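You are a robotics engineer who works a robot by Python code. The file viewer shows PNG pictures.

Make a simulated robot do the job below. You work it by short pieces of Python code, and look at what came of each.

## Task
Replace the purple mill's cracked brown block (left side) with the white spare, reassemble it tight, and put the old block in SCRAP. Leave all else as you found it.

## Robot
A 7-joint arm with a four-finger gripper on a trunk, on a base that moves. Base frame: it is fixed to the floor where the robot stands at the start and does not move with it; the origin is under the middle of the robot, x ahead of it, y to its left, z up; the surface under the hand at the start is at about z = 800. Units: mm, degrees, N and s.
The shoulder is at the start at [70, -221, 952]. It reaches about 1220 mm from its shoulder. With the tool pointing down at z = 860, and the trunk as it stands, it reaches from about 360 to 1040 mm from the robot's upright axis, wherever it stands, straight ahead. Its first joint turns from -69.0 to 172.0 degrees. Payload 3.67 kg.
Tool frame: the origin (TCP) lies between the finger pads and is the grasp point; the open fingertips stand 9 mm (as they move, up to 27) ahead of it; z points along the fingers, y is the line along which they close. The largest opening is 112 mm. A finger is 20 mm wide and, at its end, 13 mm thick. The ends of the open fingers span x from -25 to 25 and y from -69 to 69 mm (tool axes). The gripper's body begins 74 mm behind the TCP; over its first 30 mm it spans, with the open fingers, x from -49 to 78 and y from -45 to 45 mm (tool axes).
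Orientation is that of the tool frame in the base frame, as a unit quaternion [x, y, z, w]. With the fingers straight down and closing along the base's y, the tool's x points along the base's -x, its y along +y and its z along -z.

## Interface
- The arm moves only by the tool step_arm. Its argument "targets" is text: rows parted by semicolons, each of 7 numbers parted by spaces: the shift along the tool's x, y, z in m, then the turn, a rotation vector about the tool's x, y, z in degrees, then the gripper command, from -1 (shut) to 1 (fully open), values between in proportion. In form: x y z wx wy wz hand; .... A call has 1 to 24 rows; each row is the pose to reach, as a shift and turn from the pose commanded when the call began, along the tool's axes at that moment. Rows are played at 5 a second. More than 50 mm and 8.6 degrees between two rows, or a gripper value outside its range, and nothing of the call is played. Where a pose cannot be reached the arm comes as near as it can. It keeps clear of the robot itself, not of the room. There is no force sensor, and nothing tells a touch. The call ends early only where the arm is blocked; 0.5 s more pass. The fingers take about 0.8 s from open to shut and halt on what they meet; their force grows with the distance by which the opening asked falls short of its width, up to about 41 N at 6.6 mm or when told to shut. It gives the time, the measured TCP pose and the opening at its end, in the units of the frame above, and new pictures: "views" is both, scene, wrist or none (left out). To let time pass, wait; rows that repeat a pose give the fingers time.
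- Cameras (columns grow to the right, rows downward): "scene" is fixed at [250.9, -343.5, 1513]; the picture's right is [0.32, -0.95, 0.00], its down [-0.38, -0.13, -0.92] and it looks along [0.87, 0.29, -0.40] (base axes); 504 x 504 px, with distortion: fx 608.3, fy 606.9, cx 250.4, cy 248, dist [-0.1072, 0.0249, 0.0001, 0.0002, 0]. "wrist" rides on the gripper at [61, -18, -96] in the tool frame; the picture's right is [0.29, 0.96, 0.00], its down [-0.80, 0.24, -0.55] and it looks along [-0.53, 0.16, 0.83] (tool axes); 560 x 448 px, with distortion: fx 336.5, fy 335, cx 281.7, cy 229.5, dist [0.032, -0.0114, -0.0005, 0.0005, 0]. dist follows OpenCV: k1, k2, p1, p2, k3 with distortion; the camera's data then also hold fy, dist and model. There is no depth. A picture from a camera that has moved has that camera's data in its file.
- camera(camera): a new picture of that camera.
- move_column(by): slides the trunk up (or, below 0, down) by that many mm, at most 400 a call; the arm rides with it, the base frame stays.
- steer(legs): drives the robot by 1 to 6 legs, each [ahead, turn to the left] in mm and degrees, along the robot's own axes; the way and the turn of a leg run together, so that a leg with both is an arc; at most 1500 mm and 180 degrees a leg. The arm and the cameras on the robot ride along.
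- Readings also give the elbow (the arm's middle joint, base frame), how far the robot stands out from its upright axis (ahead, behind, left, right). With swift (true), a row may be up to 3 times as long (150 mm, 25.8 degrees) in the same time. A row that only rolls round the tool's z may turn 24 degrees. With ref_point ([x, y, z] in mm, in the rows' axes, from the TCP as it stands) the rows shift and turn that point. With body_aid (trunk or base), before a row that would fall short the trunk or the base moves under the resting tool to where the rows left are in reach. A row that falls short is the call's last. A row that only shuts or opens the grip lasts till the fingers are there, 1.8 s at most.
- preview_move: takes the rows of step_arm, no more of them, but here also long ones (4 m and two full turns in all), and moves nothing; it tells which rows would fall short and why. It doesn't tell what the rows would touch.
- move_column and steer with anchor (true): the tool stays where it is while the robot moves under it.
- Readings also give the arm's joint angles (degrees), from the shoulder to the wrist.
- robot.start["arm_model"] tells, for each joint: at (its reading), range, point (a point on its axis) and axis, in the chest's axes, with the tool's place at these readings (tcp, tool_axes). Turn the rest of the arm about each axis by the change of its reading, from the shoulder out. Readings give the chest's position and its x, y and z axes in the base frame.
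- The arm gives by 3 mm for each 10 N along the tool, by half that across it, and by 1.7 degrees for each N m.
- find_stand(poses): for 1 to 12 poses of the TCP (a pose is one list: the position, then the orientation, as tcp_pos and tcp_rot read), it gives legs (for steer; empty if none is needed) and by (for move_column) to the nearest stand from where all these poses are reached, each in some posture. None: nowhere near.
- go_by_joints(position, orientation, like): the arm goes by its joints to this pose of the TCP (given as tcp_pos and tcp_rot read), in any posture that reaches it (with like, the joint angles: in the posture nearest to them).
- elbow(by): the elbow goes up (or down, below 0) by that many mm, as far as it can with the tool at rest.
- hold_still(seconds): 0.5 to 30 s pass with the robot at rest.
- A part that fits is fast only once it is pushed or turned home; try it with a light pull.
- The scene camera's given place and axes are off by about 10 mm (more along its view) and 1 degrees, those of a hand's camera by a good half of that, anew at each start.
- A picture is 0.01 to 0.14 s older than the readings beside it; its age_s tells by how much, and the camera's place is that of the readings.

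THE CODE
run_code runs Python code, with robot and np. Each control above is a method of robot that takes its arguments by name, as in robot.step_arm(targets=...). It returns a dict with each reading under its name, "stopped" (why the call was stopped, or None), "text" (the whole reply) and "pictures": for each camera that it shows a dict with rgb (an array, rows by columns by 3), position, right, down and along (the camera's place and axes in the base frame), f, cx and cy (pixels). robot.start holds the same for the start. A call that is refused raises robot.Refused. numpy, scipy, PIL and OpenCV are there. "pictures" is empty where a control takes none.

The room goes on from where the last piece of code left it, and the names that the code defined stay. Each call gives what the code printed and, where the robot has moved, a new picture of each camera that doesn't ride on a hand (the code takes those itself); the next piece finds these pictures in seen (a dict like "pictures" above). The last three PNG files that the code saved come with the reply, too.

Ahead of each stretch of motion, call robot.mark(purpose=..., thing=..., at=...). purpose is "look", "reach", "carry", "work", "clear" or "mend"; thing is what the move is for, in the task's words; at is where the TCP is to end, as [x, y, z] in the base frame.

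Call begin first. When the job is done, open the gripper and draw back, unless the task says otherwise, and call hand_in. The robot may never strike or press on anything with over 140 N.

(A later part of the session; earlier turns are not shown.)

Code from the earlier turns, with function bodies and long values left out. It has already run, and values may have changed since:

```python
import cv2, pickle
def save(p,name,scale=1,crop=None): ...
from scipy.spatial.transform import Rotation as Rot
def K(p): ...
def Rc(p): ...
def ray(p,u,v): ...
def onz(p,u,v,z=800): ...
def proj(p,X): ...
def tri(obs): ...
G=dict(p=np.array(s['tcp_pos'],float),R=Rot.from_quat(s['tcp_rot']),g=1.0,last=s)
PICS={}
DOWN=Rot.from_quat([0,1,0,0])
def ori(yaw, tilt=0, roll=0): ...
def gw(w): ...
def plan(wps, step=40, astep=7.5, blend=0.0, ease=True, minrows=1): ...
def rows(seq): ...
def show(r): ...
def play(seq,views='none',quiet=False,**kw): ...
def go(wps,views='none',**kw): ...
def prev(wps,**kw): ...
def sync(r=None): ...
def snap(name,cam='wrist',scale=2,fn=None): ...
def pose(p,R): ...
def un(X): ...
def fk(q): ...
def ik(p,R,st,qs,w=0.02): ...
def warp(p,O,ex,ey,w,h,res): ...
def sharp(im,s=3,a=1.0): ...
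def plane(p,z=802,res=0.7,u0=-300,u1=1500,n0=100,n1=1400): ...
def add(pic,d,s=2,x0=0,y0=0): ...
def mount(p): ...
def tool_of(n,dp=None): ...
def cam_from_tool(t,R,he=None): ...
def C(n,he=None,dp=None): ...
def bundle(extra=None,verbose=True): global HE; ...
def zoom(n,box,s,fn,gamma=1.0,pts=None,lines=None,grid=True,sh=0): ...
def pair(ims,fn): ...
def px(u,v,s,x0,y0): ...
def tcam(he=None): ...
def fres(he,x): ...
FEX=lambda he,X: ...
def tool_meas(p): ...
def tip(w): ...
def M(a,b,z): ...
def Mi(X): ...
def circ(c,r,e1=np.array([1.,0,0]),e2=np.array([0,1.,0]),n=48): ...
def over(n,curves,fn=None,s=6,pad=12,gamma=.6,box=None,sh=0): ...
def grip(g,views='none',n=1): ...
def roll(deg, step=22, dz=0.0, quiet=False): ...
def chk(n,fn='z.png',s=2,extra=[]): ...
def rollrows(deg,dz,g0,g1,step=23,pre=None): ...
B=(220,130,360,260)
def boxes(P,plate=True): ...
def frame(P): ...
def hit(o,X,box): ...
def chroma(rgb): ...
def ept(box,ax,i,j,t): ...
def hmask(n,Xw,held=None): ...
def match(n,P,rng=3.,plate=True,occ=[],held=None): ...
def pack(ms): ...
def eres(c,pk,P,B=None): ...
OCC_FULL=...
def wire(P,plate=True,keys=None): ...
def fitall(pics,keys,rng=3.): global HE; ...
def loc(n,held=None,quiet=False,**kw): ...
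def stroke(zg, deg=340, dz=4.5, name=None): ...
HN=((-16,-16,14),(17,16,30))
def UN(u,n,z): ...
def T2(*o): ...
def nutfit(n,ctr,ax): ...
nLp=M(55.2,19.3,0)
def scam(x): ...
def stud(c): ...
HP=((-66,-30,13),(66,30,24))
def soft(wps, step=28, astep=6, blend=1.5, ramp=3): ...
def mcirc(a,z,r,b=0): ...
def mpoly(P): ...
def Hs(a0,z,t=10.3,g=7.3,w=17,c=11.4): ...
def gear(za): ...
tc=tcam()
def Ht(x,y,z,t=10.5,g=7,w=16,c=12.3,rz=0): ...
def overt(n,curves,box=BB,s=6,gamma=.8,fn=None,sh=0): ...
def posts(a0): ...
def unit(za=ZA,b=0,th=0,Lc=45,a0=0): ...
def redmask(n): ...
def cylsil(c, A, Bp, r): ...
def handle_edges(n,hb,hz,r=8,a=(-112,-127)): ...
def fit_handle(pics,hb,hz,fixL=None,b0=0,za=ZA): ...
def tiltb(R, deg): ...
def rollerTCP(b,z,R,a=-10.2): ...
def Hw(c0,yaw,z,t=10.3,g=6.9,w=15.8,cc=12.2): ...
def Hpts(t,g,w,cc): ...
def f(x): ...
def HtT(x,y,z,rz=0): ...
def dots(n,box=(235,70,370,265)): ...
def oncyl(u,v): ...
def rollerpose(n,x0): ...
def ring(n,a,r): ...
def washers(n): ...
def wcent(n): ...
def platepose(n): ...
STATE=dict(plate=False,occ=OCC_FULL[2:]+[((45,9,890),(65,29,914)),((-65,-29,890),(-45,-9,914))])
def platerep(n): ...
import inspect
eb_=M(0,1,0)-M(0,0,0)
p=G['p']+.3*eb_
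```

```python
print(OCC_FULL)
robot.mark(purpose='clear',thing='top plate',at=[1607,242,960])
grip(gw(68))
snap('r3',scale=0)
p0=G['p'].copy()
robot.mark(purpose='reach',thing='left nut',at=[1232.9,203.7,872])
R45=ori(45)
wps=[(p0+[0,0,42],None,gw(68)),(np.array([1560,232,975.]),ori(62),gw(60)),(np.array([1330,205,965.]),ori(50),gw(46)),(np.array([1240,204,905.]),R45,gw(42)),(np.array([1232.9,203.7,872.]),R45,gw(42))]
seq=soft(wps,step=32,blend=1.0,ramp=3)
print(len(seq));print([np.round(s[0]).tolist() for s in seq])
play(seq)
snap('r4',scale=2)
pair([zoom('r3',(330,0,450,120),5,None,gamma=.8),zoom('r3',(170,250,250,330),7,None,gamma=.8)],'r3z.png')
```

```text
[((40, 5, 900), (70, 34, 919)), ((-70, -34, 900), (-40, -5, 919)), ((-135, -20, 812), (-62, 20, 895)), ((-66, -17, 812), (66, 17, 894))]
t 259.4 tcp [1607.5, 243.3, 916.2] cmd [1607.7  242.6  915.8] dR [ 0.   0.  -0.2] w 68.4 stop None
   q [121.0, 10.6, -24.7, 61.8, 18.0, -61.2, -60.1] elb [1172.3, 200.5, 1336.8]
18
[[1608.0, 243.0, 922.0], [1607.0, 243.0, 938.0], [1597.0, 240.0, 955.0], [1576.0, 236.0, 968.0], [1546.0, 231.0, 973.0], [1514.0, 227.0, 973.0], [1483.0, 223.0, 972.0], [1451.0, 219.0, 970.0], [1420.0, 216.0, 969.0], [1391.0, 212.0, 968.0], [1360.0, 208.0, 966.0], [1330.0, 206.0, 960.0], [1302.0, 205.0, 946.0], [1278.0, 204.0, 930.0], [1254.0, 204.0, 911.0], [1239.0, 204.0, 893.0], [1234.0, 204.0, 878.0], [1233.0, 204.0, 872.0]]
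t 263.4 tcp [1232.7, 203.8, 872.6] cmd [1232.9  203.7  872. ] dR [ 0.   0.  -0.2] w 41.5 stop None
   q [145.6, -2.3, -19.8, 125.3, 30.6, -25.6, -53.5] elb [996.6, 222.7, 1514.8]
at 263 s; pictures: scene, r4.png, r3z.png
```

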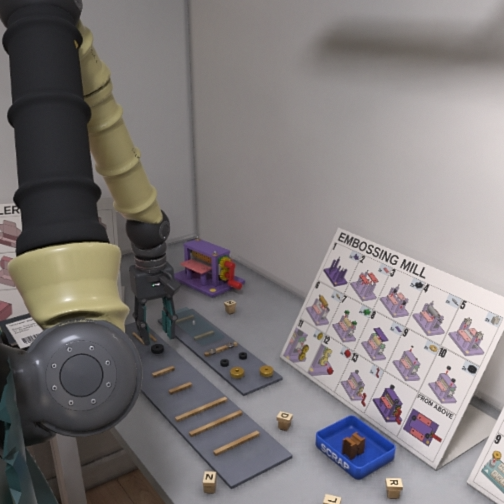

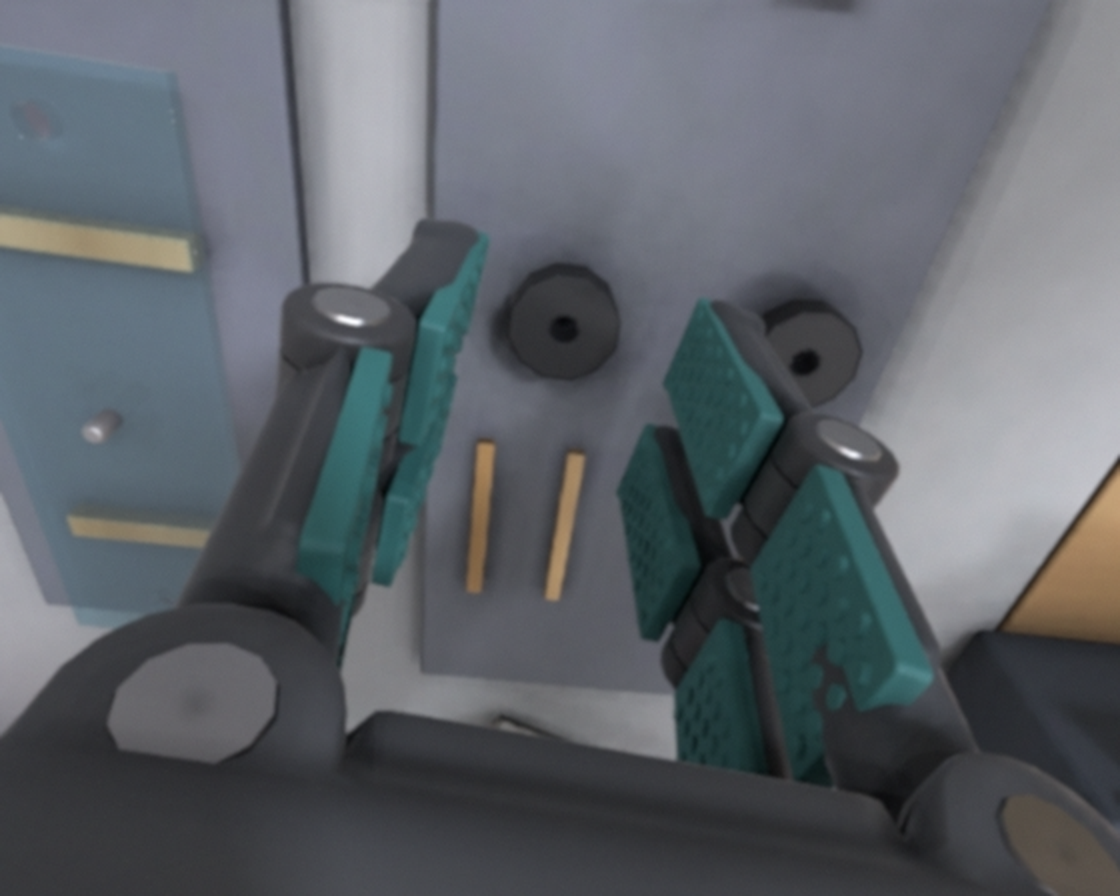

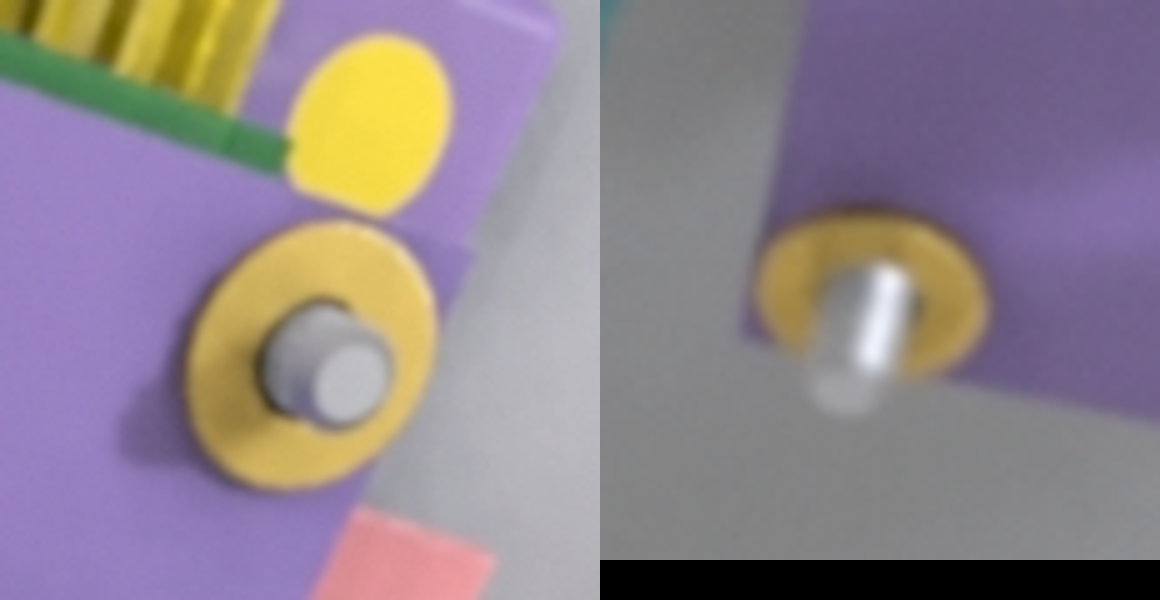

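```python
STATE=dict(plate=True,occ=OCC_FULL)
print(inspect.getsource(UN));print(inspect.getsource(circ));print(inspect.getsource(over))
zoom('r4',(240,120,330,210),8,'r4z.png',gamma=.6)
for z in (819,820,821,822,823):
    print(z,UN((282,164),'r4',z), UN((402.5,181),'r4',z))
print(tool_of('r4')[0])
print([k for k in PICS.keys()])
```

```text
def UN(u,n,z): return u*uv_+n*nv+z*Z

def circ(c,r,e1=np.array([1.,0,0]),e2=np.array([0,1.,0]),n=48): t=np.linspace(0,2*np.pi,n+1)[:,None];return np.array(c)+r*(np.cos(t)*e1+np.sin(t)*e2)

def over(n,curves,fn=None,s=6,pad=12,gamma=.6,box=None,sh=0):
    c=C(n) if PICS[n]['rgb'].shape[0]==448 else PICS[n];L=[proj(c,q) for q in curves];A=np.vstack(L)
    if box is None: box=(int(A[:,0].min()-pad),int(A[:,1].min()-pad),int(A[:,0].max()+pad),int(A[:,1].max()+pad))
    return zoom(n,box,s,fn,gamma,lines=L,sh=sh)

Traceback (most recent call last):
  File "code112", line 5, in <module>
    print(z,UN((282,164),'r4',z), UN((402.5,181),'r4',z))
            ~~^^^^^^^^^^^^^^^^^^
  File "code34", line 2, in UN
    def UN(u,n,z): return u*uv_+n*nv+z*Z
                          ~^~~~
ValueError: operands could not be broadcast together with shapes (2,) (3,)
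at 263 s; pictures: r4z.png
```

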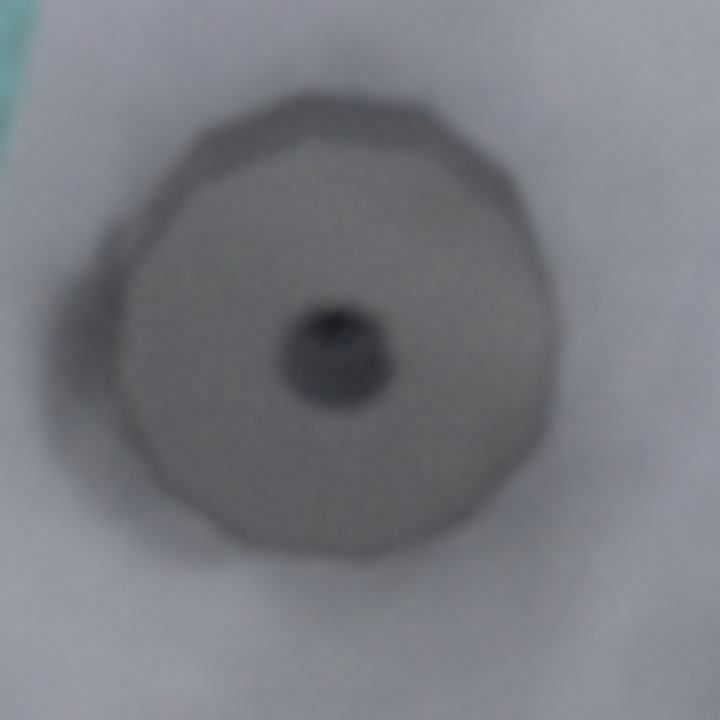

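```python
def hit(n,uv,z):
    o,d=ray(C(n),*uv);return o+d*(z-o[2])/d[2]
uv=(240+338/8-.5,120+355/8-.5);print(uv)
for z in (819,820,821,822,823):
    a=hit('r4',(240+120/8-.5,120+358/8-.5),z);b=hit('r4',(240+556/8-.5,120+338/8-.5),z)
    print(z,hit('r4',uv,z), hit('r4',(402.5,181),z),np.linalg.norm(a-b))
print(tool_of('r4')[0])
print([k for k in PICS.keys()])
c=hit('r4',uv,821.5)
over('r4',[circ(c,13.2),circ(c,3.2),circ(c-[0,0,8],13.2)],'r4o.png',s=8,box=(240,120,330,210))
```

```text
(281.75, 163.875)
819 [1232.5  203.8  819. ] [1183.4  241.   819. ] 26.73574807795711
820 [1232.3  203.5  820. ] [1183.5  240.4  820. ] 26.563623552369474
821 [1232.1  203.1  821. ] [1183.6  239.8  821. ] 26.391499026782025
822 [1231.9  202.7  822. ] [1183.7  239.2  822. ] 26.219374501194583
823 [1231.7  202.4  823. ] [1183.9  238.6  823. ] 26.047249975607144
[1233.2  203.4  872.9]
['a1', 's1', 'a2', 'a3', 'a4', 'b1', 'w0', 's0', 's3', 'b2', 'b3', 'c1', 'c2', 'c3', 'c4', 'c5', 'c6', 'c7', 'c8a', 'c8b', 'c9a', 'c9b', 'c10a', 'c10b', 'd1', 'd2', 'd3', 'd4', 'e1', 'e2a', 'e2b', 'e3a', 'e3b', 'e4a', 'e4b', 'e5a', 'e5b', 'f1', 'f2', 'f3', 'f4', 'g1', 'g2', 'g3', 'g4', 'g5', 'g6', 'g7', 'h1', 'h2', 'h3', 'h4', 'h5', 'h6', 'h7', 'h8', 'h9', 'i1', 'i2', 'i3', 'i4', 'i5', 'i6', 'i7', 's4', 'j1', 'j2', 'j3', 'j4', 'j5', 's5', 'j6', 'j7', 'j8', 'j9', 'k1', 'k2', 'k3', 'k4', 'k5', 'k6', 'l1', 's6', 'l2', 's7', 'l3', 'l4', 'l5', 'l6', 'm1', 'm2', 'm3', 'm4', 'n1', 'n2', 'n3', 'n4', 'n5', 's8', 'n6', 'n7', 'n8', 's9', 'n9', 'n10', 'o1', 'o2', 'o3', 'o4', 'o5', 'o6', 'o7', 'o8', 'p1', 'p2', 'p3', 'p4', 'p5', 'p6', 'p7', 'p8', 'q1', 'q2', 'q3', 'q4', 'q5', 'q6', 'r0', 'r1', 'r2', 'r3', 'r4']
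at 263 s; pictures: r4o.png
```

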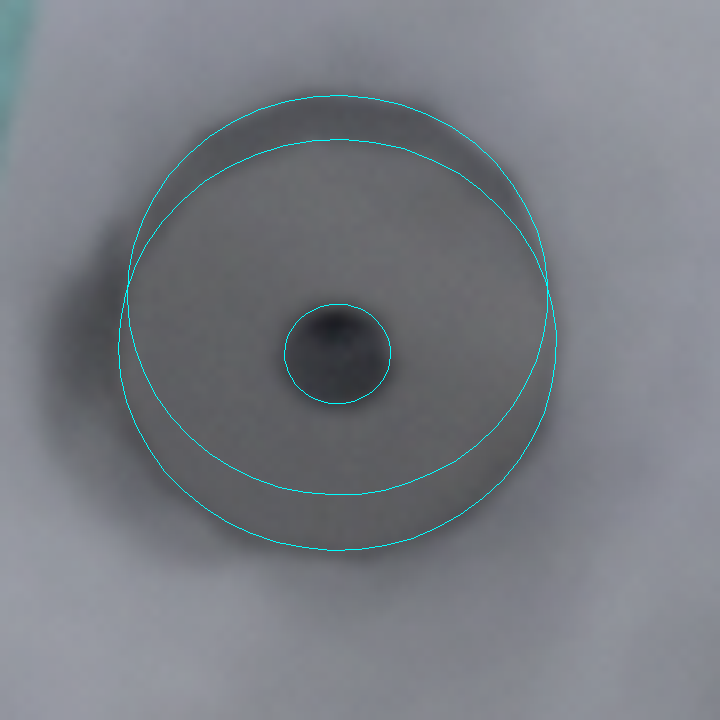

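```python
robot.mark(purpose='reach',thing='left nut',at=[1231.7,203.2,838])
go([((1231.7,203.2,838),None,gw(36))],step=14)
snap('r5',scale=0)
def darkhole(n,c0,r=9):
    f=np.asarray(PICS[n]['rgb']).astype('float32').mean(2);f=cv2.GaussianBlur(f,(0,0),.7)
    yy,xx=np.mgrid[:f.shape[0],:f.shape[1]];c=np.array(c0,float)
    for it in range(4):
        d=np.hypot(xx-c[0],yy-c[1]);ring=np.median(f[(d>r+3)&(d<r+8)]);inn=np.median(f[d<r*.6])
        m=(d<r+4)&(f<(ring+inn)/2);c=np.array([xx[m].mean(),yy[m].mean()])
    return c,np.sqrt(m.sum()/np.pi)
c,r=darkhole('r5',(279,198));print(c,r,nutfit('r5',c,[16,17,18]),hit('r5',c,821.5))
zoom('r5',B,6,'r5z.png',gamma=.6,pts=[c])
```

```text
t 264.5 tcp [1231.2, 202.6, 839.3] cmd [1231.7  203.2  838. ] dR [0.1 0.1 0.1] w 36.4 stop None
   q [142.7, 0.0, -18.3, 125.5, 31.0, -21.5, -53.9] elb [1024.5, 218.0, 1495.3]
[276.1 200.5] 7.858251581595959 [array([-0.1, -1.5, 16. ]), array([-0.7, -1.3, 17. ]), array([-1.2, -1.2, 18. ])] [1232.3  203.2  821.5]
at 265 s; pictures: scene, r5z.png
```

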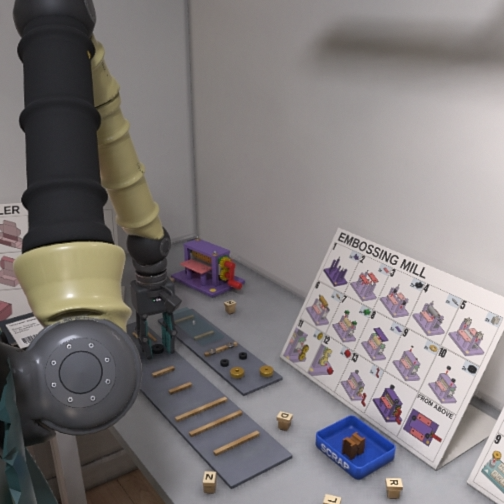

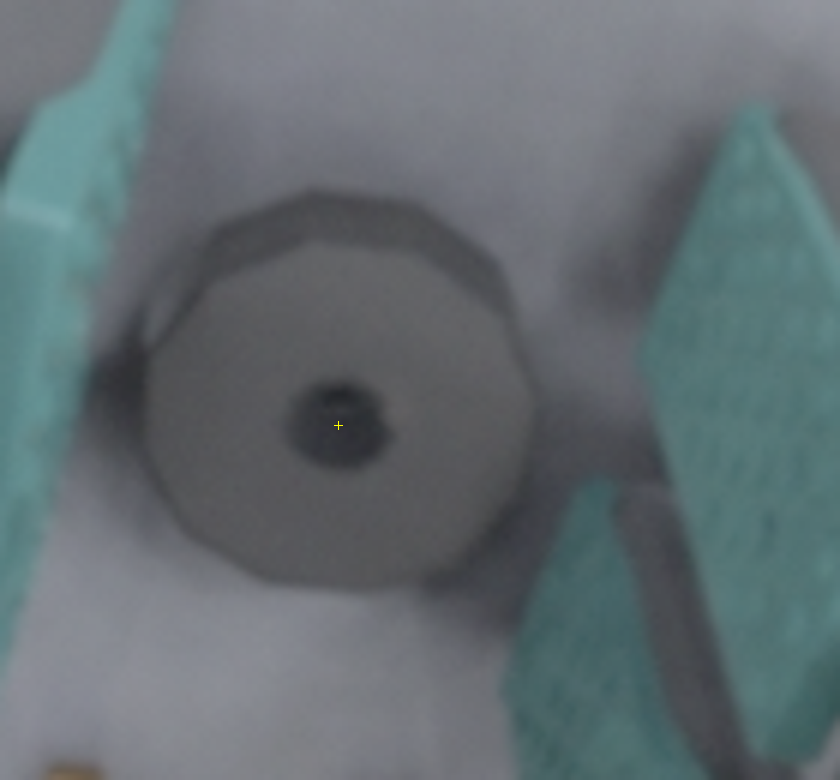

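```python
p=G['p']+G['R'].apply([-.8,-1.0,.5])
play([(p,G['R'],gw(33))])
grip(-1)
snap('r6',scale=0)
c,r=darkhole('r6',(279,198));print(c,r,nutfit('r6',c,[16,17,18]),hit('r6',c,821.5))
for n in ('c10b','d1','e5b','f1','c8b','e2b'):
    c2,r2=darkhole(n,(279,198));print(n,c2,r2,PICS[n]['w'])
pair([zoom('r6',B,4,None,gamma=.6,pts=[c]),zoom('e5b',B,4,None,gamma=.6)],'r6z.png')
```

```text
t 265.4 tcp [1233.2, 202.2, 838.2] cmd [1233.   203.1  837.5] dR [-0.   0.1  0.1] w 32.2 stop None
   q [142.5, 0.1, -18.3, 125.2, 30.9, -21.5, -53.9] elb [1026.8, 214.7, 1493.1]
t 266.0 tcp [1231.9, 202.2, 839.3] cmd [1233.   203.1  837.5] dR [-0.   0.1  0.1] w 25.9 stop None
   q [142.5, 0.1, -18.4, 125.2, 30.9, -21.6, -53.9] elb [1026.8, 214.7, 1493.1]
[279.4 199.4] 7.918778161951929 [array([ 0.7, -0.3, 16. ]), array([ 0.2, -0.2, 17. ]), array([-0.3, -0.1, 18. ])] [1232.   202.1  821.5]
c10b [280.2 194.5] 8.07796550300118 26.1
d1 [282.3 193.7] 8.63044108762739 26.1
e5b [279.6 196.7] 8.097643889049511 23.7
f1 [284.8 195.4] 9.673836185197393 23.7
c8b [279.5 197.2] 8.156394191823509 25.1
e2b [279.7 199.8] 8.19532708223289 24.5
at 266 s; pictures: scene, r6z.png
```

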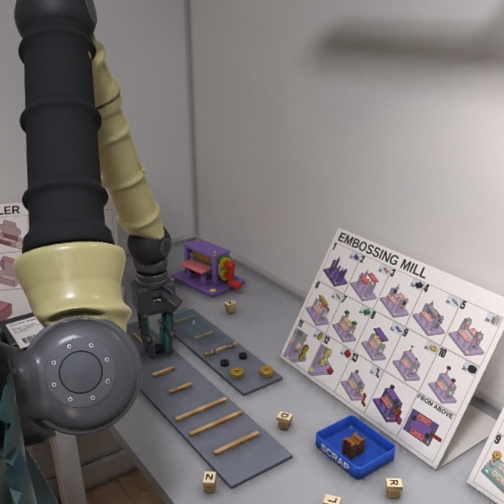

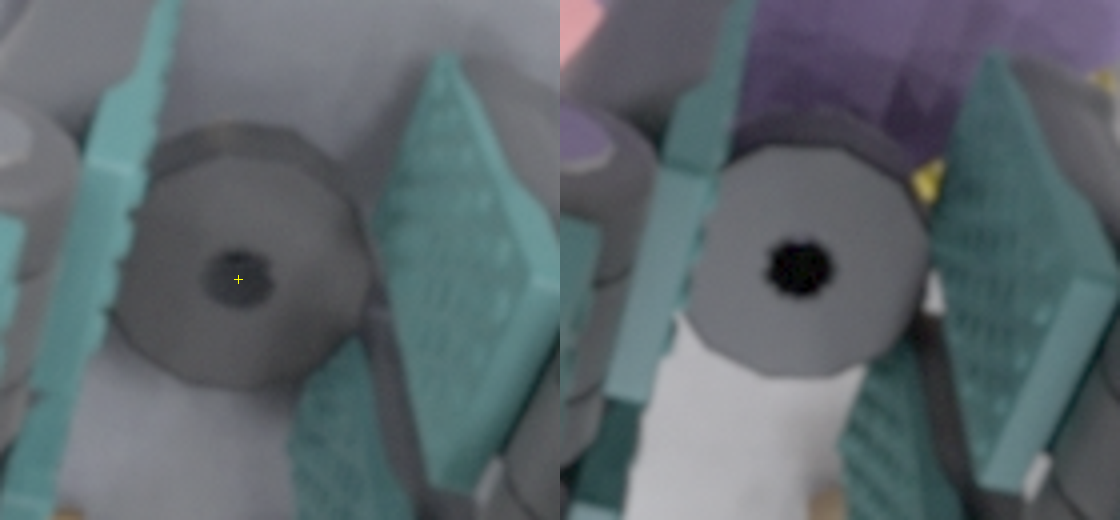

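```python
robot.mark(purpose='carry',thing='left nut',at=[nLp[0],nLp[1],948])
p0=G['p'].copy()
wps=[(p0+[0,0,40],ori(50),-1),(np.array([1330,212,960.]),ori(85),-1),(np.array([1480,240,985.]),ori(130),-1),(np.array([1630,279,975.]),ori(178),-1),(np.array([nLp[0],nLp[1],962.]),ori(185),-1),(np.array([nLp[0],nLp[1],948.]),ori(185),-1)]
seq=soft(wps,step=30,astep=7.6,blend=.9,ramp=2)
print(len(seq));print([np.round(s[0]).tolist() for s in seq])
print(max((a[1].inv()*b[1]).magnitude() for a,b in zip(seq[:-1],seq[1:]))*57.3)
print(robot.preview_move(targets=rows(seq[:24]))['text'][:600])
```

```text
22
[[1233.0, 203.0, 846.0], [1235.0, 203.0, 866.0], [1248.0, 204.0, 889.0], [1266.0, 206.0, 905.0], [1287.0, 208.0, 923.0], [1308.0, 210.0, 941.0], [1330.0, 213.0, 956.0], [1354.0, 216.0, 964.0], [1377.0, 221.0, 968.0], [1402.0, 225.0, 972.0], [1427.0, 230.0, 976.0], [1453.0, 235.0, 980.0], [1478.0, 240.0, 983.0], [1499.0, 245.0, 984.0], [1523.0, 251.0, 982.0], [1547.0, 257.0, 981.0], [1571.0, 264.0, 979.0], [1594.0, 270.0, 977.0], [1615.0, 275.0, 975.0], [1636.0, 281.0, 967.0], [1648.0, 284.0, 957.0], [1648.0, 284.0, 948.0]]
7.586273059993606
every row is in reach
at 266 s; pictures: scene
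```

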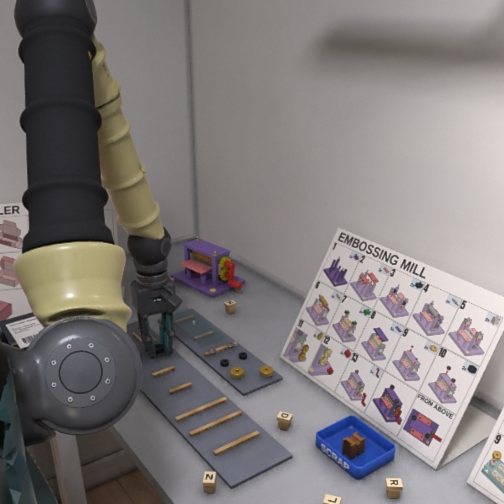

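```python
play(seq)
snap('r7',scale=2);t,R=loc('r7',held=HN)
c,r=darkhole('r7',(279,198));print(c,r,nutfit('r7',c,[17]))
print(G['last']['text'])
```

```text
t 270.9 tcp [1648.4, 283.2, 948.3] cmd [1648.4  283.7  948. ] dR [-0.1 -0.1  0.3] w 25.9 stop None
   q [117.9, 23.6, 6.3, 46.6, -17.5, -70.9, -161.9] elb [1213.5, 114.0, 1294.0]
Traceback (most recent call last):
  File "code27", line 44, in match
    if k2!=k: ok&=~hit(om,X+(om-X)/np.linalg.norm(om-X,axis=1)[:,None]*.5,b2+np.array([[-1.5],[1.5]])*(0 if (k.startswith('post') and k2 in('base','plate')) else 1))
                   ~~~^^^^^^^^^^^^^^^^^^^^^^^^^^^^^^^^^^^^^^^^^^^^^^^^^^^^^^^^^^^^^^^^^^^^^^^^^^^^^^^^^^^^^^^^^^^^^^^^^^^^^^^^^^^^^^^^^^^^^^^^^^^^^^^^^^^^^^^^^^^^^^^
  File "code113", line 2, in hit
    o,d=ray(C(n),*uv);return o+d*(z-o[2])/d[2]
            ~^^^
  File "code18", line 28, in C
    c=cam_from_tool(*tool_of(n,dp),he);c['rgb']=PICS[n]['rgb'];return c
                     ~~~~~~~^^^^^^
  File "code18", line 21, in tool_of
    t,R=tool_meas(PICS[n]);d=DP.get(n,np.zeros(6)) if dp is None else dp
                  ~~~~^^^
TypeError: unhashable type: 'numpy.ndarray'
at 271 s; pictures: scene, r7.png
```

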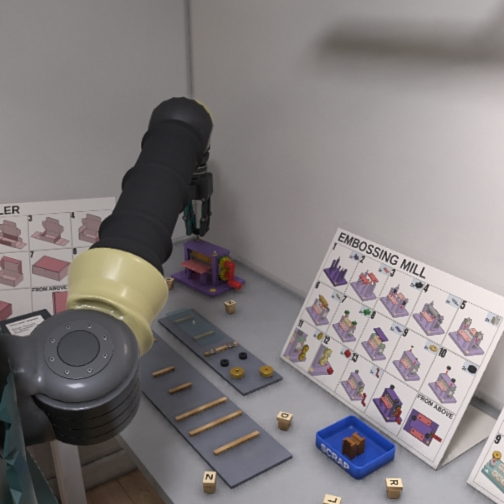

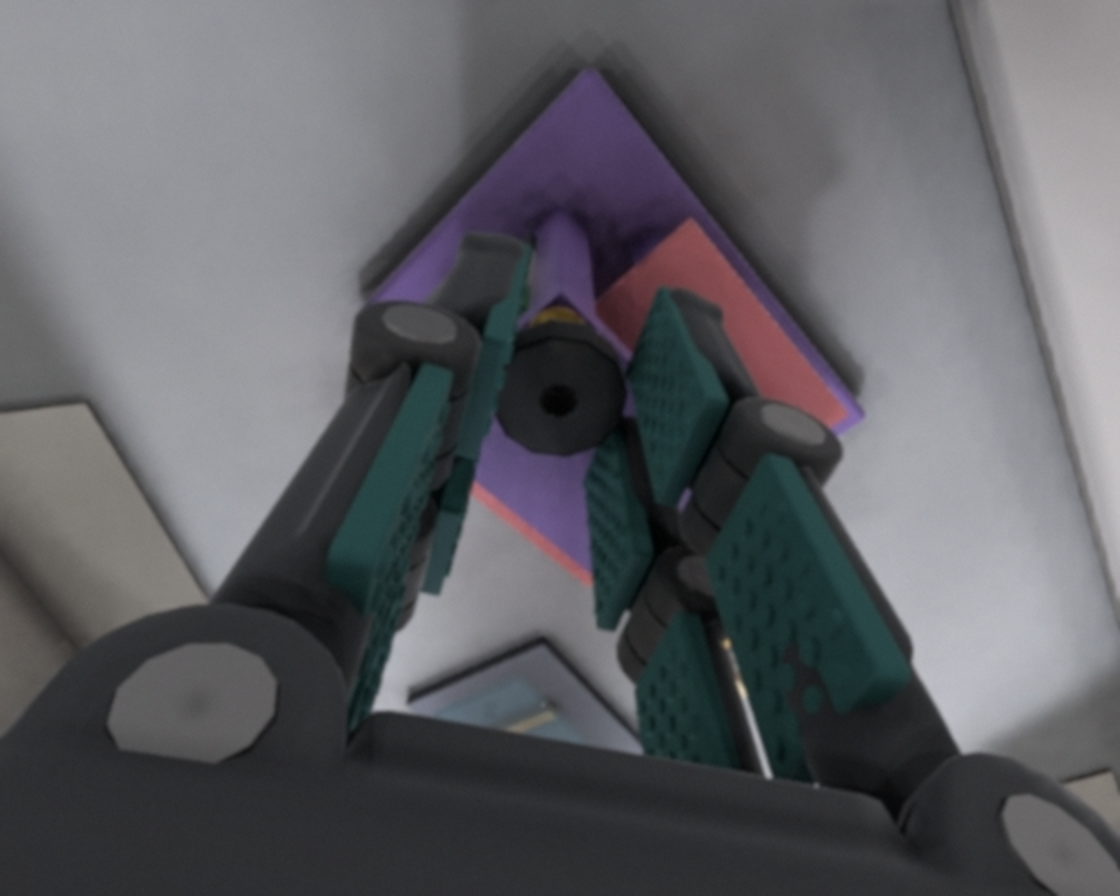

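```python
import linecache,ast
def hitz(n,uv,z):
    o,d=ray(C(n),*uv);return o+d*(z-o[2])/d[2]
for k in sorted(linecache.cache.keys()):
    if k.startswith('code'):
        src=''.join(linecache.cache[k][2])
        if 'def hit(' in src:
            for nd in ast.parse(src).body:
                if isinstance(nd,ast.FunctionDef) and nd.name=='hit':
                    print(k);print(ast.get_source_segment(src,nd))
```

```text
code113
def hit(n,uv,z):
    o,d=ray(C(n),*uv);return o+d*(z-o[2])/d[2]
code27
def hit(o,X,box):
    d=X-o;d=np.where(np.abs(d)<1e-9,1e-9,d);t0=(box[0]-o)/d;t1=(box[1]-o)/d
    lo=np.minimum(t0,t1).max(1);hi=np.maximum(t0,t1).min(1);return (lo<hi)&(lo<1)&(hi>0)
at 271 s; pictures: none, as the robot has not moved
```

```python
def hit(o,X,box):
    d=X-o;d=np.where(np.abs(d)<1e-9,1e-9,d);t0=(box[0]-o)/d;t1=(box[1]-o)/d
    lo=np.minimum(t0,t1).max(1);hi=np.maximum(t0,t1).min(1);return (lo<hi)&(lo<1)&(hi>0)
t,R=loc('r7',held=HN)
c,r=darkhole('r7',(279,198));print(c,r,nutfit('r7',c,[17]))
nb=t+R.apply(nutfit('r7',c,[17.3])[0]+[0,0,14]);print('nut bottom',nb,Mi(nb),nLp)
print(G['last']['text'])
for n in ('c6','c7','c8b','c9b','c10b'):
    print(n,PICS[n]['cmd'][0],tool_of(n)[0],(Rot.from_quat(PICS[n]['cmd'][1])*DOWN.inv()).as_euler('zyx',degrees=True)[0])
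over('r7',[circ([nLp[0],nLp[1],901.],8),circ([nLp[0],nLp[1],910.3],2.2)],'r7o.png',s=8,box=(240,130,330,240))
```

```text
r7 pts 132 med 0.19 tcp [1648.4  283.4  948.3] mill [ 54.9  19.4 948.3] err [-0.  -0.3  0.3] rot [-0.1  0.1 -0.3] sd [0.2 0.3 0.3]
[278.9 199.9] 8.117274569709014 [array([-0.1, -0.3, 17. ])]
nut bottom [1648.1  283.6  917. ] [ 55.  19. 917.] [1648.4  283.7    0. ]
time: 270.9
tcp_pos: [1648.4, 283.2, 948.3]
tcp_rot: [0.999, 0.041, -0.001, 0.001]
gripper_width: 25.9
joint angles: [117.9, 23.6, 6.3, 46.6, -17.5, -70.9, -161.9]
elbow: [1213.5, 114.0, 1294.0]
joints allow a turn about the tool's z of: [360.0, -10.0]
trunk travel left (down, up): [-552.0, 288.0]
robot x, y, heading: [552.3, 170.9, 35.1]
stands out: [1046.0, 280.0, 300.0, 589.0]
chest position: [553.5, 169.9, 1103.2]
chest axes: [[0.8185, 0.5745, -0.0003], [-0.5745, 0.8185, 0.0006], [0.0006, -0.0003, 1.0]]
c6 [1648.2  283.8  937.5] [1648.4  283.8  935.8] -175.0
c7 [1648.2  283.8  940.5] [1648.4  283.7  935.9] -175.0
c8b [1648.2  283.8  941. ] [1648.4  283.7  937.5] -175.0
c9b [1648.2  283.8  943.3] [1648.6  283.9  938.7] -175.0
c10b [1648.2  283.8  944.8] [1648.2  283.5  943.7] -175.0
at 271 s; pictures: r7o.png
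```

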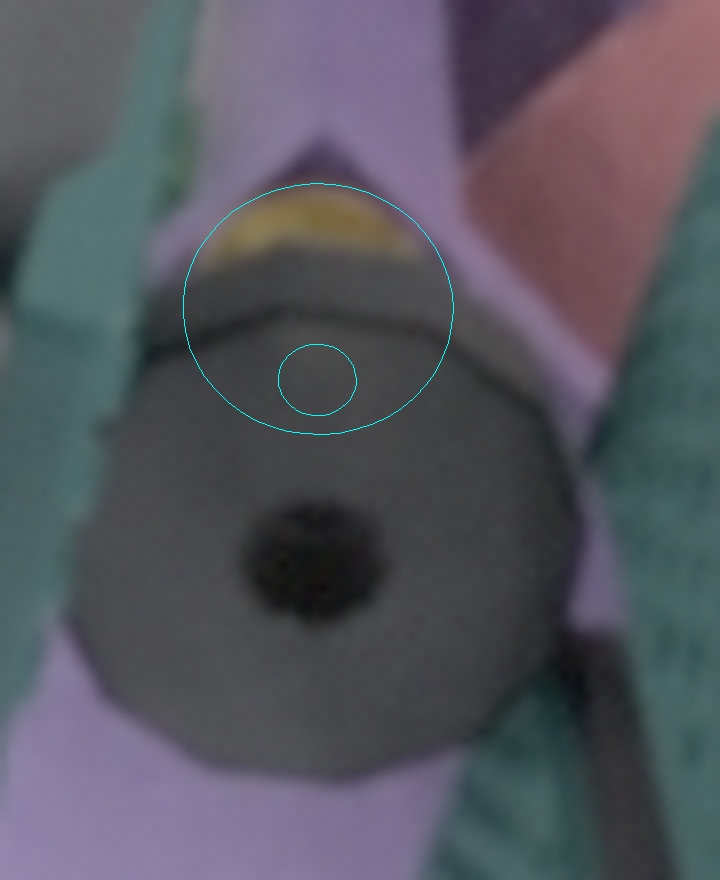

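```python
robot.mark(purpose='carry',thing='left nut',at=[nLp[0],nLp[1],938])
go([((1648.6,283.8,937.5),None,None)],step=3,ease=False)
snap('r8',scale=0);t,R=loc('r8',held=HN)
c,r=darkhole('r8',(279,198));print(c,r,nutfit('r8',c,[17]))
pair([zoom('r8',B,4,None,gamma=.6,pts=[c]),zoom('c9b',B,4,None,gamma=.6)],'r8z.png')
```

```text
t 272.0 tcp [1649.0, 283.8, 938.1] cmd [1648.6  283.8  937.5] dR [-0.1 -0.  -0.2] w 25.9 stop None
   q [117.3, 23.6, 6.4, 46.8, -17.6, -70.1, -162.3] elb [1218.5, 113.1, 1292.4]
r8 pts 110 med 0.18 tcp [1649.2  283.9  938. ] mill [ 55.7  19.9 938. ] err [0.6 0.1 0.5] rot [-0.2  0.1  0.1] sd [0.3 0.3 0.3]
[279.  199.9] 8.097643889049511 [array([-0.1, -0.3, 17. ])]
at 272 s; pictures: scene, r8z.png
```

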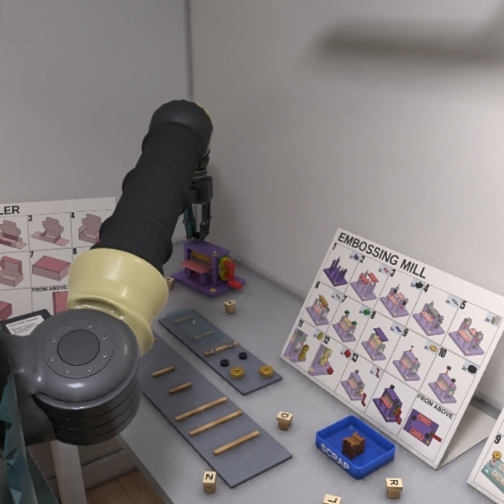

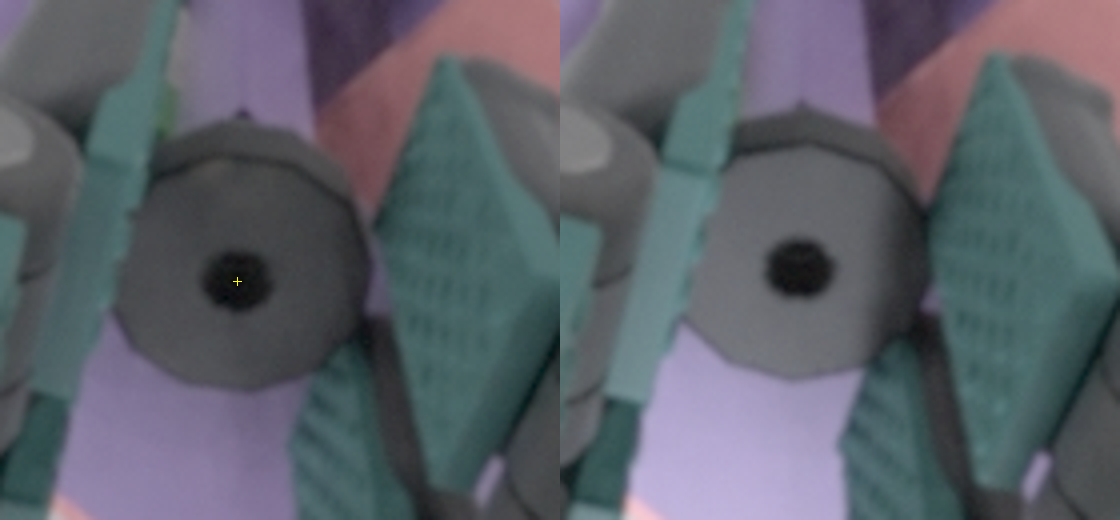

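```python
robot.mark(purpose='work',thing='left nut',at=[nLp[0],nLp[1],936])
def rollto(deg,p1,g,pre=None,step=23,lead=None):
    # roll about the tool's z (deg>0 CCW from above) while the TCP goes to p1; lead: first row's (pos,grip)
    n=int(np.ceil(abs(deg)/step));v=np.ones(n+1);v[0]=.5;v[-1]=.5;a=np.cumsum(v)/v.sum()
    p0=G['p'].copy();Ri=G['R'].inv();T=[];d0=np.zeros(3)
    if lead is not None:
        d0=Ri.apply(np.array(lead[0],float)-p0)/1000;T.append('%.5f %.5f %.5f 0 0 0 %.4f'%(*d0,lead[1]))
    if pre is not None: T.append('%.5f %.5f %.5f 0 0 0 %.4f'%(*d0,pre))
    d1=Ri.apply(np.array(p1,float)-p0)/1000
    for x in a: T.append('%.5f %.5f %.5f 0 0 %.3f %.4f'%(*(d0+(d1-d0)*x),-deg*x,g))
    r=robot.step_arm(targets='; '.join(T),views='none');G['last']=r
    G['p']=np.array(p1,float);G['R']=G['R']*Rot.from_euler('z',-deg,degrees=True);G['g']=g
    if r['stopped']: print('STOPPED',r['text'])
    show(r);return r
rollto(-340,(1648.3,283.7,934.0),-1,lead=((1648.3,283.7,935.5),-1))
snap('r9',scale=0);t,R=loc('r9',held=HN)
c,r=darkhole('r9',(279,198));print(c,r,nutfit('r9',c,[17]))
pair([zoom('r9',B,4,None,gamma=.6,pts=[c]),zoom('c10a',B,4,None,gamma=.6)],'r9z.png')
for n in ('c5','c8a','c9a','c10a'):
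    print(n,PICS[n]['cmd'][0],tool_of(n)[0],(Rot.from_quat(PICS[n]['cmd'][1])*DOWN.inv()).as_euler('zyx',degrees=True)[0],darkhole(n,(279,198)))
```

```text
t 275.7 tcp [1648.5, 284.0, 935.8] cmd [1648.3  283.7  934. ] dR [-0.   0.2 -0.2] w 25.9 stop None
   q [109.2, 2.9, -48.3, 47.0, 45.9, -75.5, 153.2] elb [1174.3, 270.9, 1252.2]
r9 pts 67 med 0.17 tcp [1648.6  284.2  936.1] mill [ 55.7  19.3 936.1] err [0.3 0.5 2.1] rot [ 0.  -0.4 -0. ] sd [0.3 0.3 0.4]
[278.7 199.9] 8.19532708223289 [array([-0.1, -0.4, 17. ])]
c5 [1648.2  283.8  934.5] [1647.4  284.   933.5] -155.00000000000003 (array([280.9, 198.2]), np.float64(8.117274569709014))
c8a [1648.2  283.8  936.5] [1648.3  284.   935.9] -155.00000000000003 (array([280.8, 197.9]), np.float64(8.097643889049511))
c9a [1648.2  283.8  938.3] [1647.8  284.7  936.9] -155.00000000000003 (array([281.6, 197.5]), np.float64(8.058239062071396))
c10a [1648.2  283.8  939.8] [1647.8  284.9  938.9] -155.00000000000003 (array([282.4, 196.8]), np.float64(8.058239062071396))
at 276 s; pictures: scene, r9z.png
```

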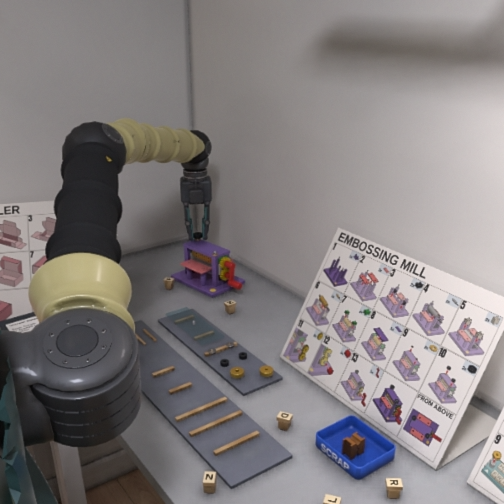

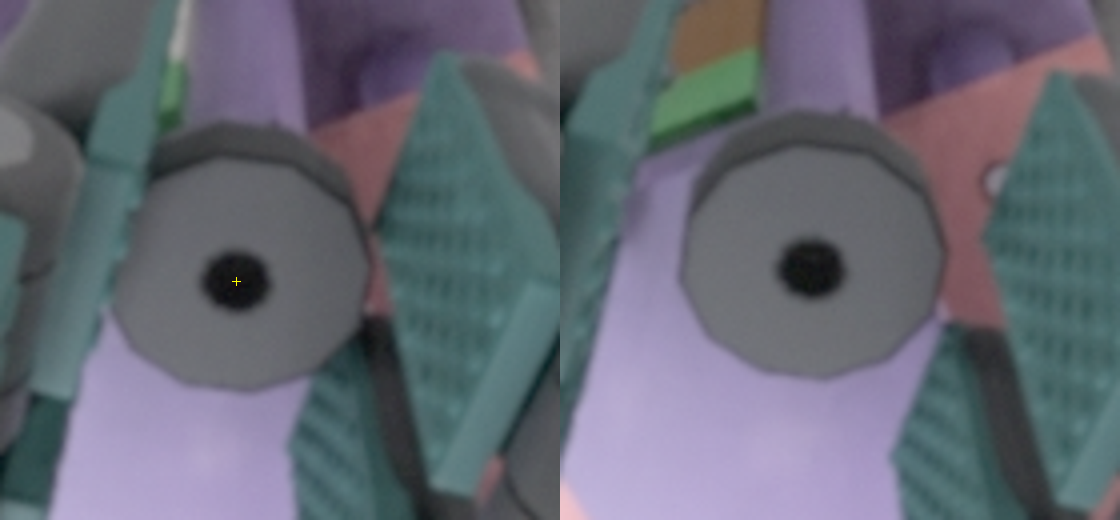

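```python
go([((1648.3,283.7,939.0),None,None)],step=3,ease=False)
snap('r10',scale=0);t,R=loc('r10',held=HN)
c,r=darkhole('r10',(279,198));print(c,r,nutfit('r10',c,[17]))
```

```text
t 276.4 tcp [1648.5, 283.9, 935.9] cmd [1648.3  283.7  939. ] dR [ 0.1  0.2 -0.1] w 25.9 stop None
   q [109.4, 2.8, -48.3, 47.3, 45.9, -75.5, 153.2] elb [1173.3, 272.6, 1251.9]
r10 pts 65 med 0.2 tcp [1648.7  284.1  936.4] mill [ 55.7  19.4 936.4] err [ 0.4  0.4 -2.6] rot [ 0.1 -0.3 -0.2] sd [0.4 0.3 0.4]
[278.7 199.9] 8.214724333230155 [array([-0.1, -0.4, 17. ])]
at 276 s; pictures: scene
```

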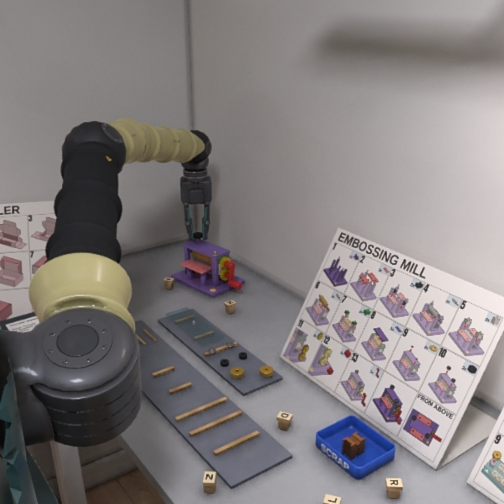

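```python
def nutinfo(n):
    t,R=loc(n,held=HN);c,r=darkhole(n,(279,198));o,d=ray(C(n),*c)
    return t,c,r
def tstroke(xy,zg,deg,zend,name):
    rollto(deg,(xy[0],xy[1],zg),gw(36),lead=((xy[0],xy[1],zg),gw(36)))
    if G['last']['stopped']: return
    snap(name+'a',scale=0)
    rollto(-deg,(xy[0],xy[1],zend),-1,pre=-1)
    snap(name+'b',scale=0)
    for s in 'ab':
        t,c,r=nutinfo(name+s);o,d=ray(C(name+s),*c);k=np.dot(np.array(xy)-o[:2],d[:2])/np.dot(d[:2],d[:2]);print('  hole',c,round(r,2),'nut top z',round((o+k*d)[2],1))
XL=(1648.3,283.7)
tstroke(XL,936,340,933.5,'t1')
pair([zoom('t1a',B,4,None,gamma=.6),zoom('t1b',B,4,None,gamma=.6)],'t1z.png')
```

```text
t 280.3 tcp [1648.1, 282.9, 934.4] cmd [1648.3  283.7  936. ] dR [-0.1  0.1 -0.2] w 35.8 stop None
   q [117.2, 23.6, 6.3, 46.9, -17.5, -69.8, -162.4] elb [1219.2, 115.2, 1291.8]
t 284.4 tcp [1648.3, 282.9, 934.9] cmd [1648.3  283.7  933.5] dR [0.  0.  0.3] w 24.0 stop None
   q [109.1, 2.9, -48.4, 46.9, 45.9, -75.9, 153.5] elb [1177.7, 268.1, 1251.0]
t1a pts 98 med 0.17 tcp [1648.9  283.5  935.2] mill [ 55.2  19.9 935.2] err [ 0.6 -0.2 -0.8] rot [-0.2 -0.2  0.1] sd [0.3 0.2 0.3]
  hole [277.6 201.5] 8.08 nut top z 918.6
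t1b pts 65 med 0.32 tcp [1648.3  283.8  934.9] mill [ 55.2  19.2 934.9] err [-0.   0.1  1.4] rot [ 0.1 -0.1 -0.3] sd [0.4 0.3 0.4]
  hole [279. 200.] 8.2 nut top z 917.8
at 284 s; pictures: scene, t1z.png
```

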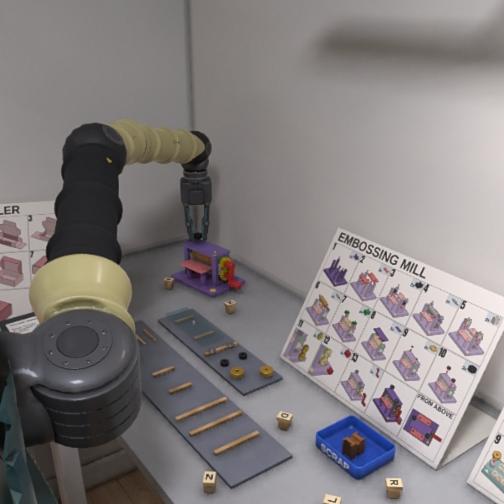

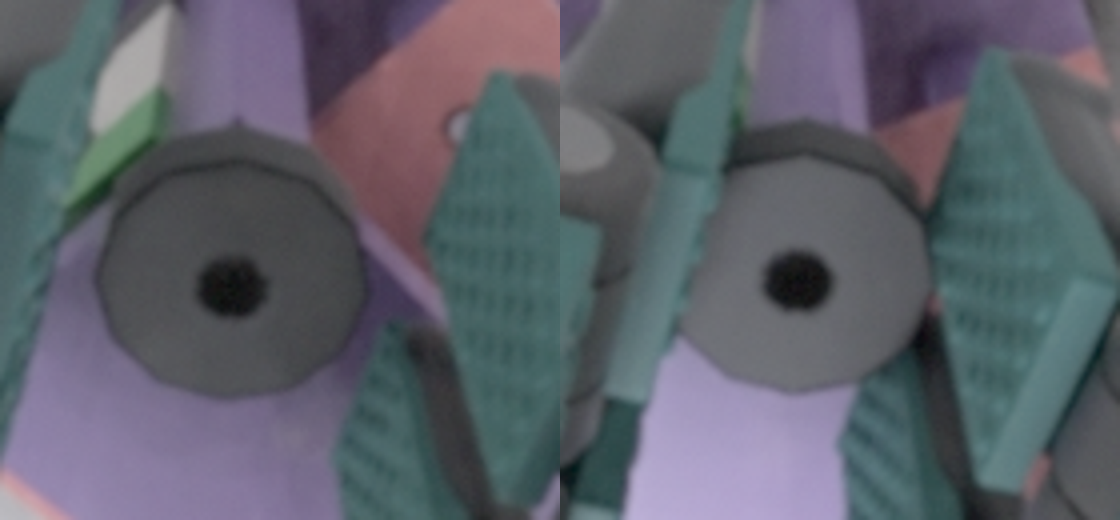

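```python
tstroke(XL,935.2,340,932.5,'t2')
pair([zoom('t2a',B,4,None,gamma=.6),zoom('t2b',B,4,None,gamma=.6)],'t2z.png')
for n in ('c4','c5','c6','c7','c8a','c8b','c9a','c9b','c10a'):
    c,r=darkhole(n,(279,198));o,d=ray(C(n),*c);k=np.dot(np.array(XL)-o[:2],d[:2])/np.dot(d[:2],d[:2]);print(n,'  hole',c,round(r,2),'nut top z',round((o+k*d)[2],1),PICS[n]['w'])
```

```text
t 288.3 tcp [1647.6, 285.9, 935.2] cmd [1648.3  283.7  935.2] dR [-0.1  0.1 -0. ] w 35.5 stop None
   q [117.2, 24.0, 7.2, 47.1, -18.5, -69.7, -161.8] elb [1215.1, 109.9, 1292.5]
t 292.3 tcp [1647.4, 283.2, 933.5] cmd [1648.3  283.7  932.5] dR [ 0.1 -0.1  0.3] w 24.8 stop None
   q [109.0, 3.1, -48.1, 46.8, 45.7, -75.8, 153.7] elb [1179.7, 269.5, 1248.7]
t2a pts 106 med 0.16 tcp [1648.4  284.8  934.8] mill [ 56.2  18.8 934.8] err [ 0.1  1.1 -0.4] rot [-0.3 -0.1  0.1] sd [0.3 0.2 0.2]
  hole [281.1 200.1] 8.06 nut top z 917.1
t2b pts 63 med 0.2 tcp [1648.   283.7  933.6] mill [ 55.   19.  933.6] err [-0.3 -0.   1.1] rot [ 0.1 -0.  -0.5] sd [0.3 0.3 0.4]
  hole [279.2 199.9] 8.14 nut top z 916.9
c4   hole [279.5 199.1] 7.42 nut top z 916.5 24.1
c5   hole [280.9 198.2] 8.12 nut top z 915.9 36.1
c6   hole [279.5 197.8] 8.2 nut top z 916.9 23.9
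c7   hole [279.6 197.8] 8.21 nut top z 917.0 23.9
c8a   hole [280.8 197.9] 8.1 nut top z 916.8 35.7
c8b   hole [279.5 197.2] 8.16 nut top z 918.1 25.1
c9a   hole [281.6 197.5] 8.06 nut top z 917.4 35.8
c9b   hole [279.5 196.9] 8.16 nut top z 918.6 23.9
c10a   hole [282.4 196.8] 8.06 nut top z 918.5 35.7
at 292 s; pictures: scene, t2z.png
```

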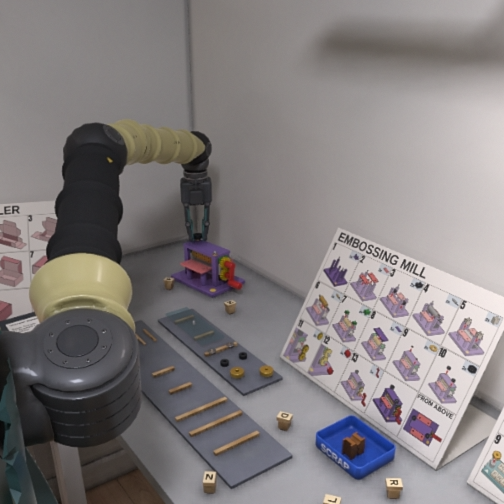

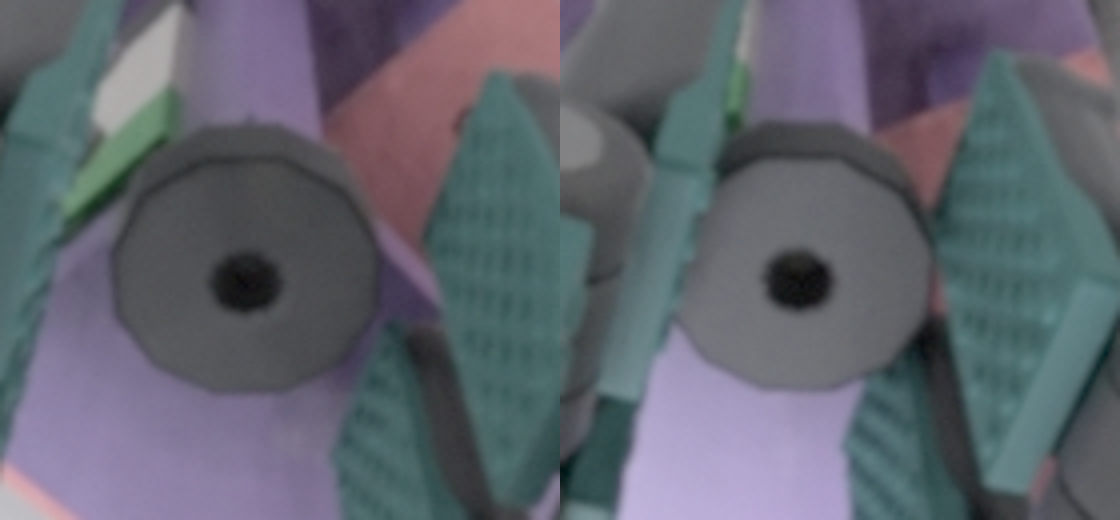

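```python
from scipy.ndimage import map_coordinates,gaussian_filter
def phase(n,z=16.7):
    c,r=darkhole(n,(279,198));P=nutfit(n,c,[z])[0]
    f=gaussian_filter(np.asarray(PICS[n]['rgb']).astype('float32'),(.6,.6,0))
    th=np.radians(np.r_[np.arange(-50,51,2),np.arange(130,231,2)]);rr=np.arange(11,15.01,.05);E=[];Wt=[]
    for a in th:
        U=proj(tc,P+rr[:,None]*np.array([np.cos(a),np.sin(a),0]))
        v=np.array([map_coordinates(f[...,k],[U[:,1],U[:,0]],order=3) for k in range(3)]);g=np.linalg.norm(np.gradient(v,axis=1),axis=0)
        i=g.argmax();E.append(rr[i]);Wt.append(g[i])
    E=np.array(E);s=th>2
    best=[]
    for ph in np.arange(0,30,.5):
        d=(np.degrees(th[s])-ph)%30-15;m=1/np.cos(np.radians(d))
        A=np.c_[np.ones(s.sum()),np.cos(th[s]),np.sin(th[s])];y=E[s]-12.7*m;x=np.linalg.lstsq(A,y,rcond=None)[0];best.append((np.sqrt(np.mean((y-A@x)**2)),ph))
    b=min(best);return b[1],round(b[0],3),round(max(best)[0],3)
for n in ('r7','r8','r9','r10','t1a','t1b','t2a','t2b','c5','c6','c8a','c8b'): print(n,phase(n))
rollto(340,(*XL,934.2),gw(36),lead=((*XL,934.2),gw(36)))
snap('t3a',scale=0)
grip(-1);snap('t3g',scale=0)
rollto(-230,(*XL,932.0),-1);snap('t3b',scale=0)
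for n in ('t3a','t3g','t3b'): nutinfo(n);print(n,phase(n),PICS[n]['w'])
pair([zoom('t3g',B,4,None,gamma=.6),zoom('t3b',B,4,None,gamma=.6)],'t3z.png')
```

```text
r7 (np.float64(7.0), np.float64(0.058), np.float64(0.243))
r8 (np.float64(7.5), np.float64(0.058), np.float64(0.241))
r9 (np.float64(7.5), np.float64(0.191), np.float64(0.343))
r10 (np.float64(7.5), np.float64(0.181), np.float64(0.325))
t1a (np.float64(17.5), np.float64(0.054), np.float64(0.232))
t1b (np.float64(18.0), np.float64(0.319), np.float64(0.459))
t2a (np.float64(26.5), np.float64(0.05), np.float64(0.237))
t2b (np.float64(28.5), np.float64(0.348), np.float64(0.419))
c5 (np.float64(6.0), np.float64(0.048), np.float64(0.258))
c6 (np.float64(5.0), np.float64(0.316), np.float64(0.372))
c8a (np.float64(25.0), np.float64(0.036), np.float64(0.262))
c8b (np.float64(29.5), np.float64(0.221), np.float64(0.311))
t 296.2 tcp [1648.4, 284.3, 932.4] cmd [1648.3  283.7  934.2] dR [ 0.  -0.1 -0. ] w 35.6 stop None
   q [117.0, 23.6, 6.2, 46.8, -17.1, -69.8, -162.6] elb [1216.3, 116.6, 1289.5]
t 297.0 tcp [1648.1, 283.8, 934.4] cmd [1648.3  283.7  934.2] dR [ 0.1 -0.2 -0. ] w 24.4 stop None
   q [117.1, 23.6, 6.1, 46.9, -17.1, -69.8, -162.5] elb [1217.9, 113.0, 1290.3]
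t 299.6 tcp [1647.5, 283.0, 932.5] cmd [1648.3  283.7  932. ] dR [-0.3 -0.   0.4] w 23.8 stop None
   q [113.4, 7.7, -33.1, 47.2, 29.0, -71.3, 49.3] elb [1185.0, 232.5, 1279.1]
t3a pts 103 med 0.15 tcp [1648.9  284.2  933. ] mill [ 55.9  19.5 933. ] err [ 0.6  0.5 -1.2] rot [-0.1  0.2  0.1] sd [0.3 0.2 0.3]
t3a (np.float64(9.5), np.float64(0.064), np.float64(0.24)) 35.6
t3g pts 110 med 0.17 tcp [1648.5  283.9  933.8] mill [ 55.4  19.4 933.8] err [ 0.2  0.2 -0.4] rot [0.  0.3 0. ] sd [0.2 0.2 0.3]
t3g (np.float64(10.5), np.float64(0.062), np.float64(0.278)) 24.4
t3b pts 113 med 0.24 tcp [1647.7  283.8  932.1] mill [ 55.   18.6 932.1] err [-0.6  0.1  0.1] rot [ 0.2 -0.3 -0.3] sd [0.1 0.1 0.2]
t3b (np.float64(9.5), np.float64(0.149), np.float64(0.318)) 23.8
at 300 s; pictures: scene, t3z.png
```

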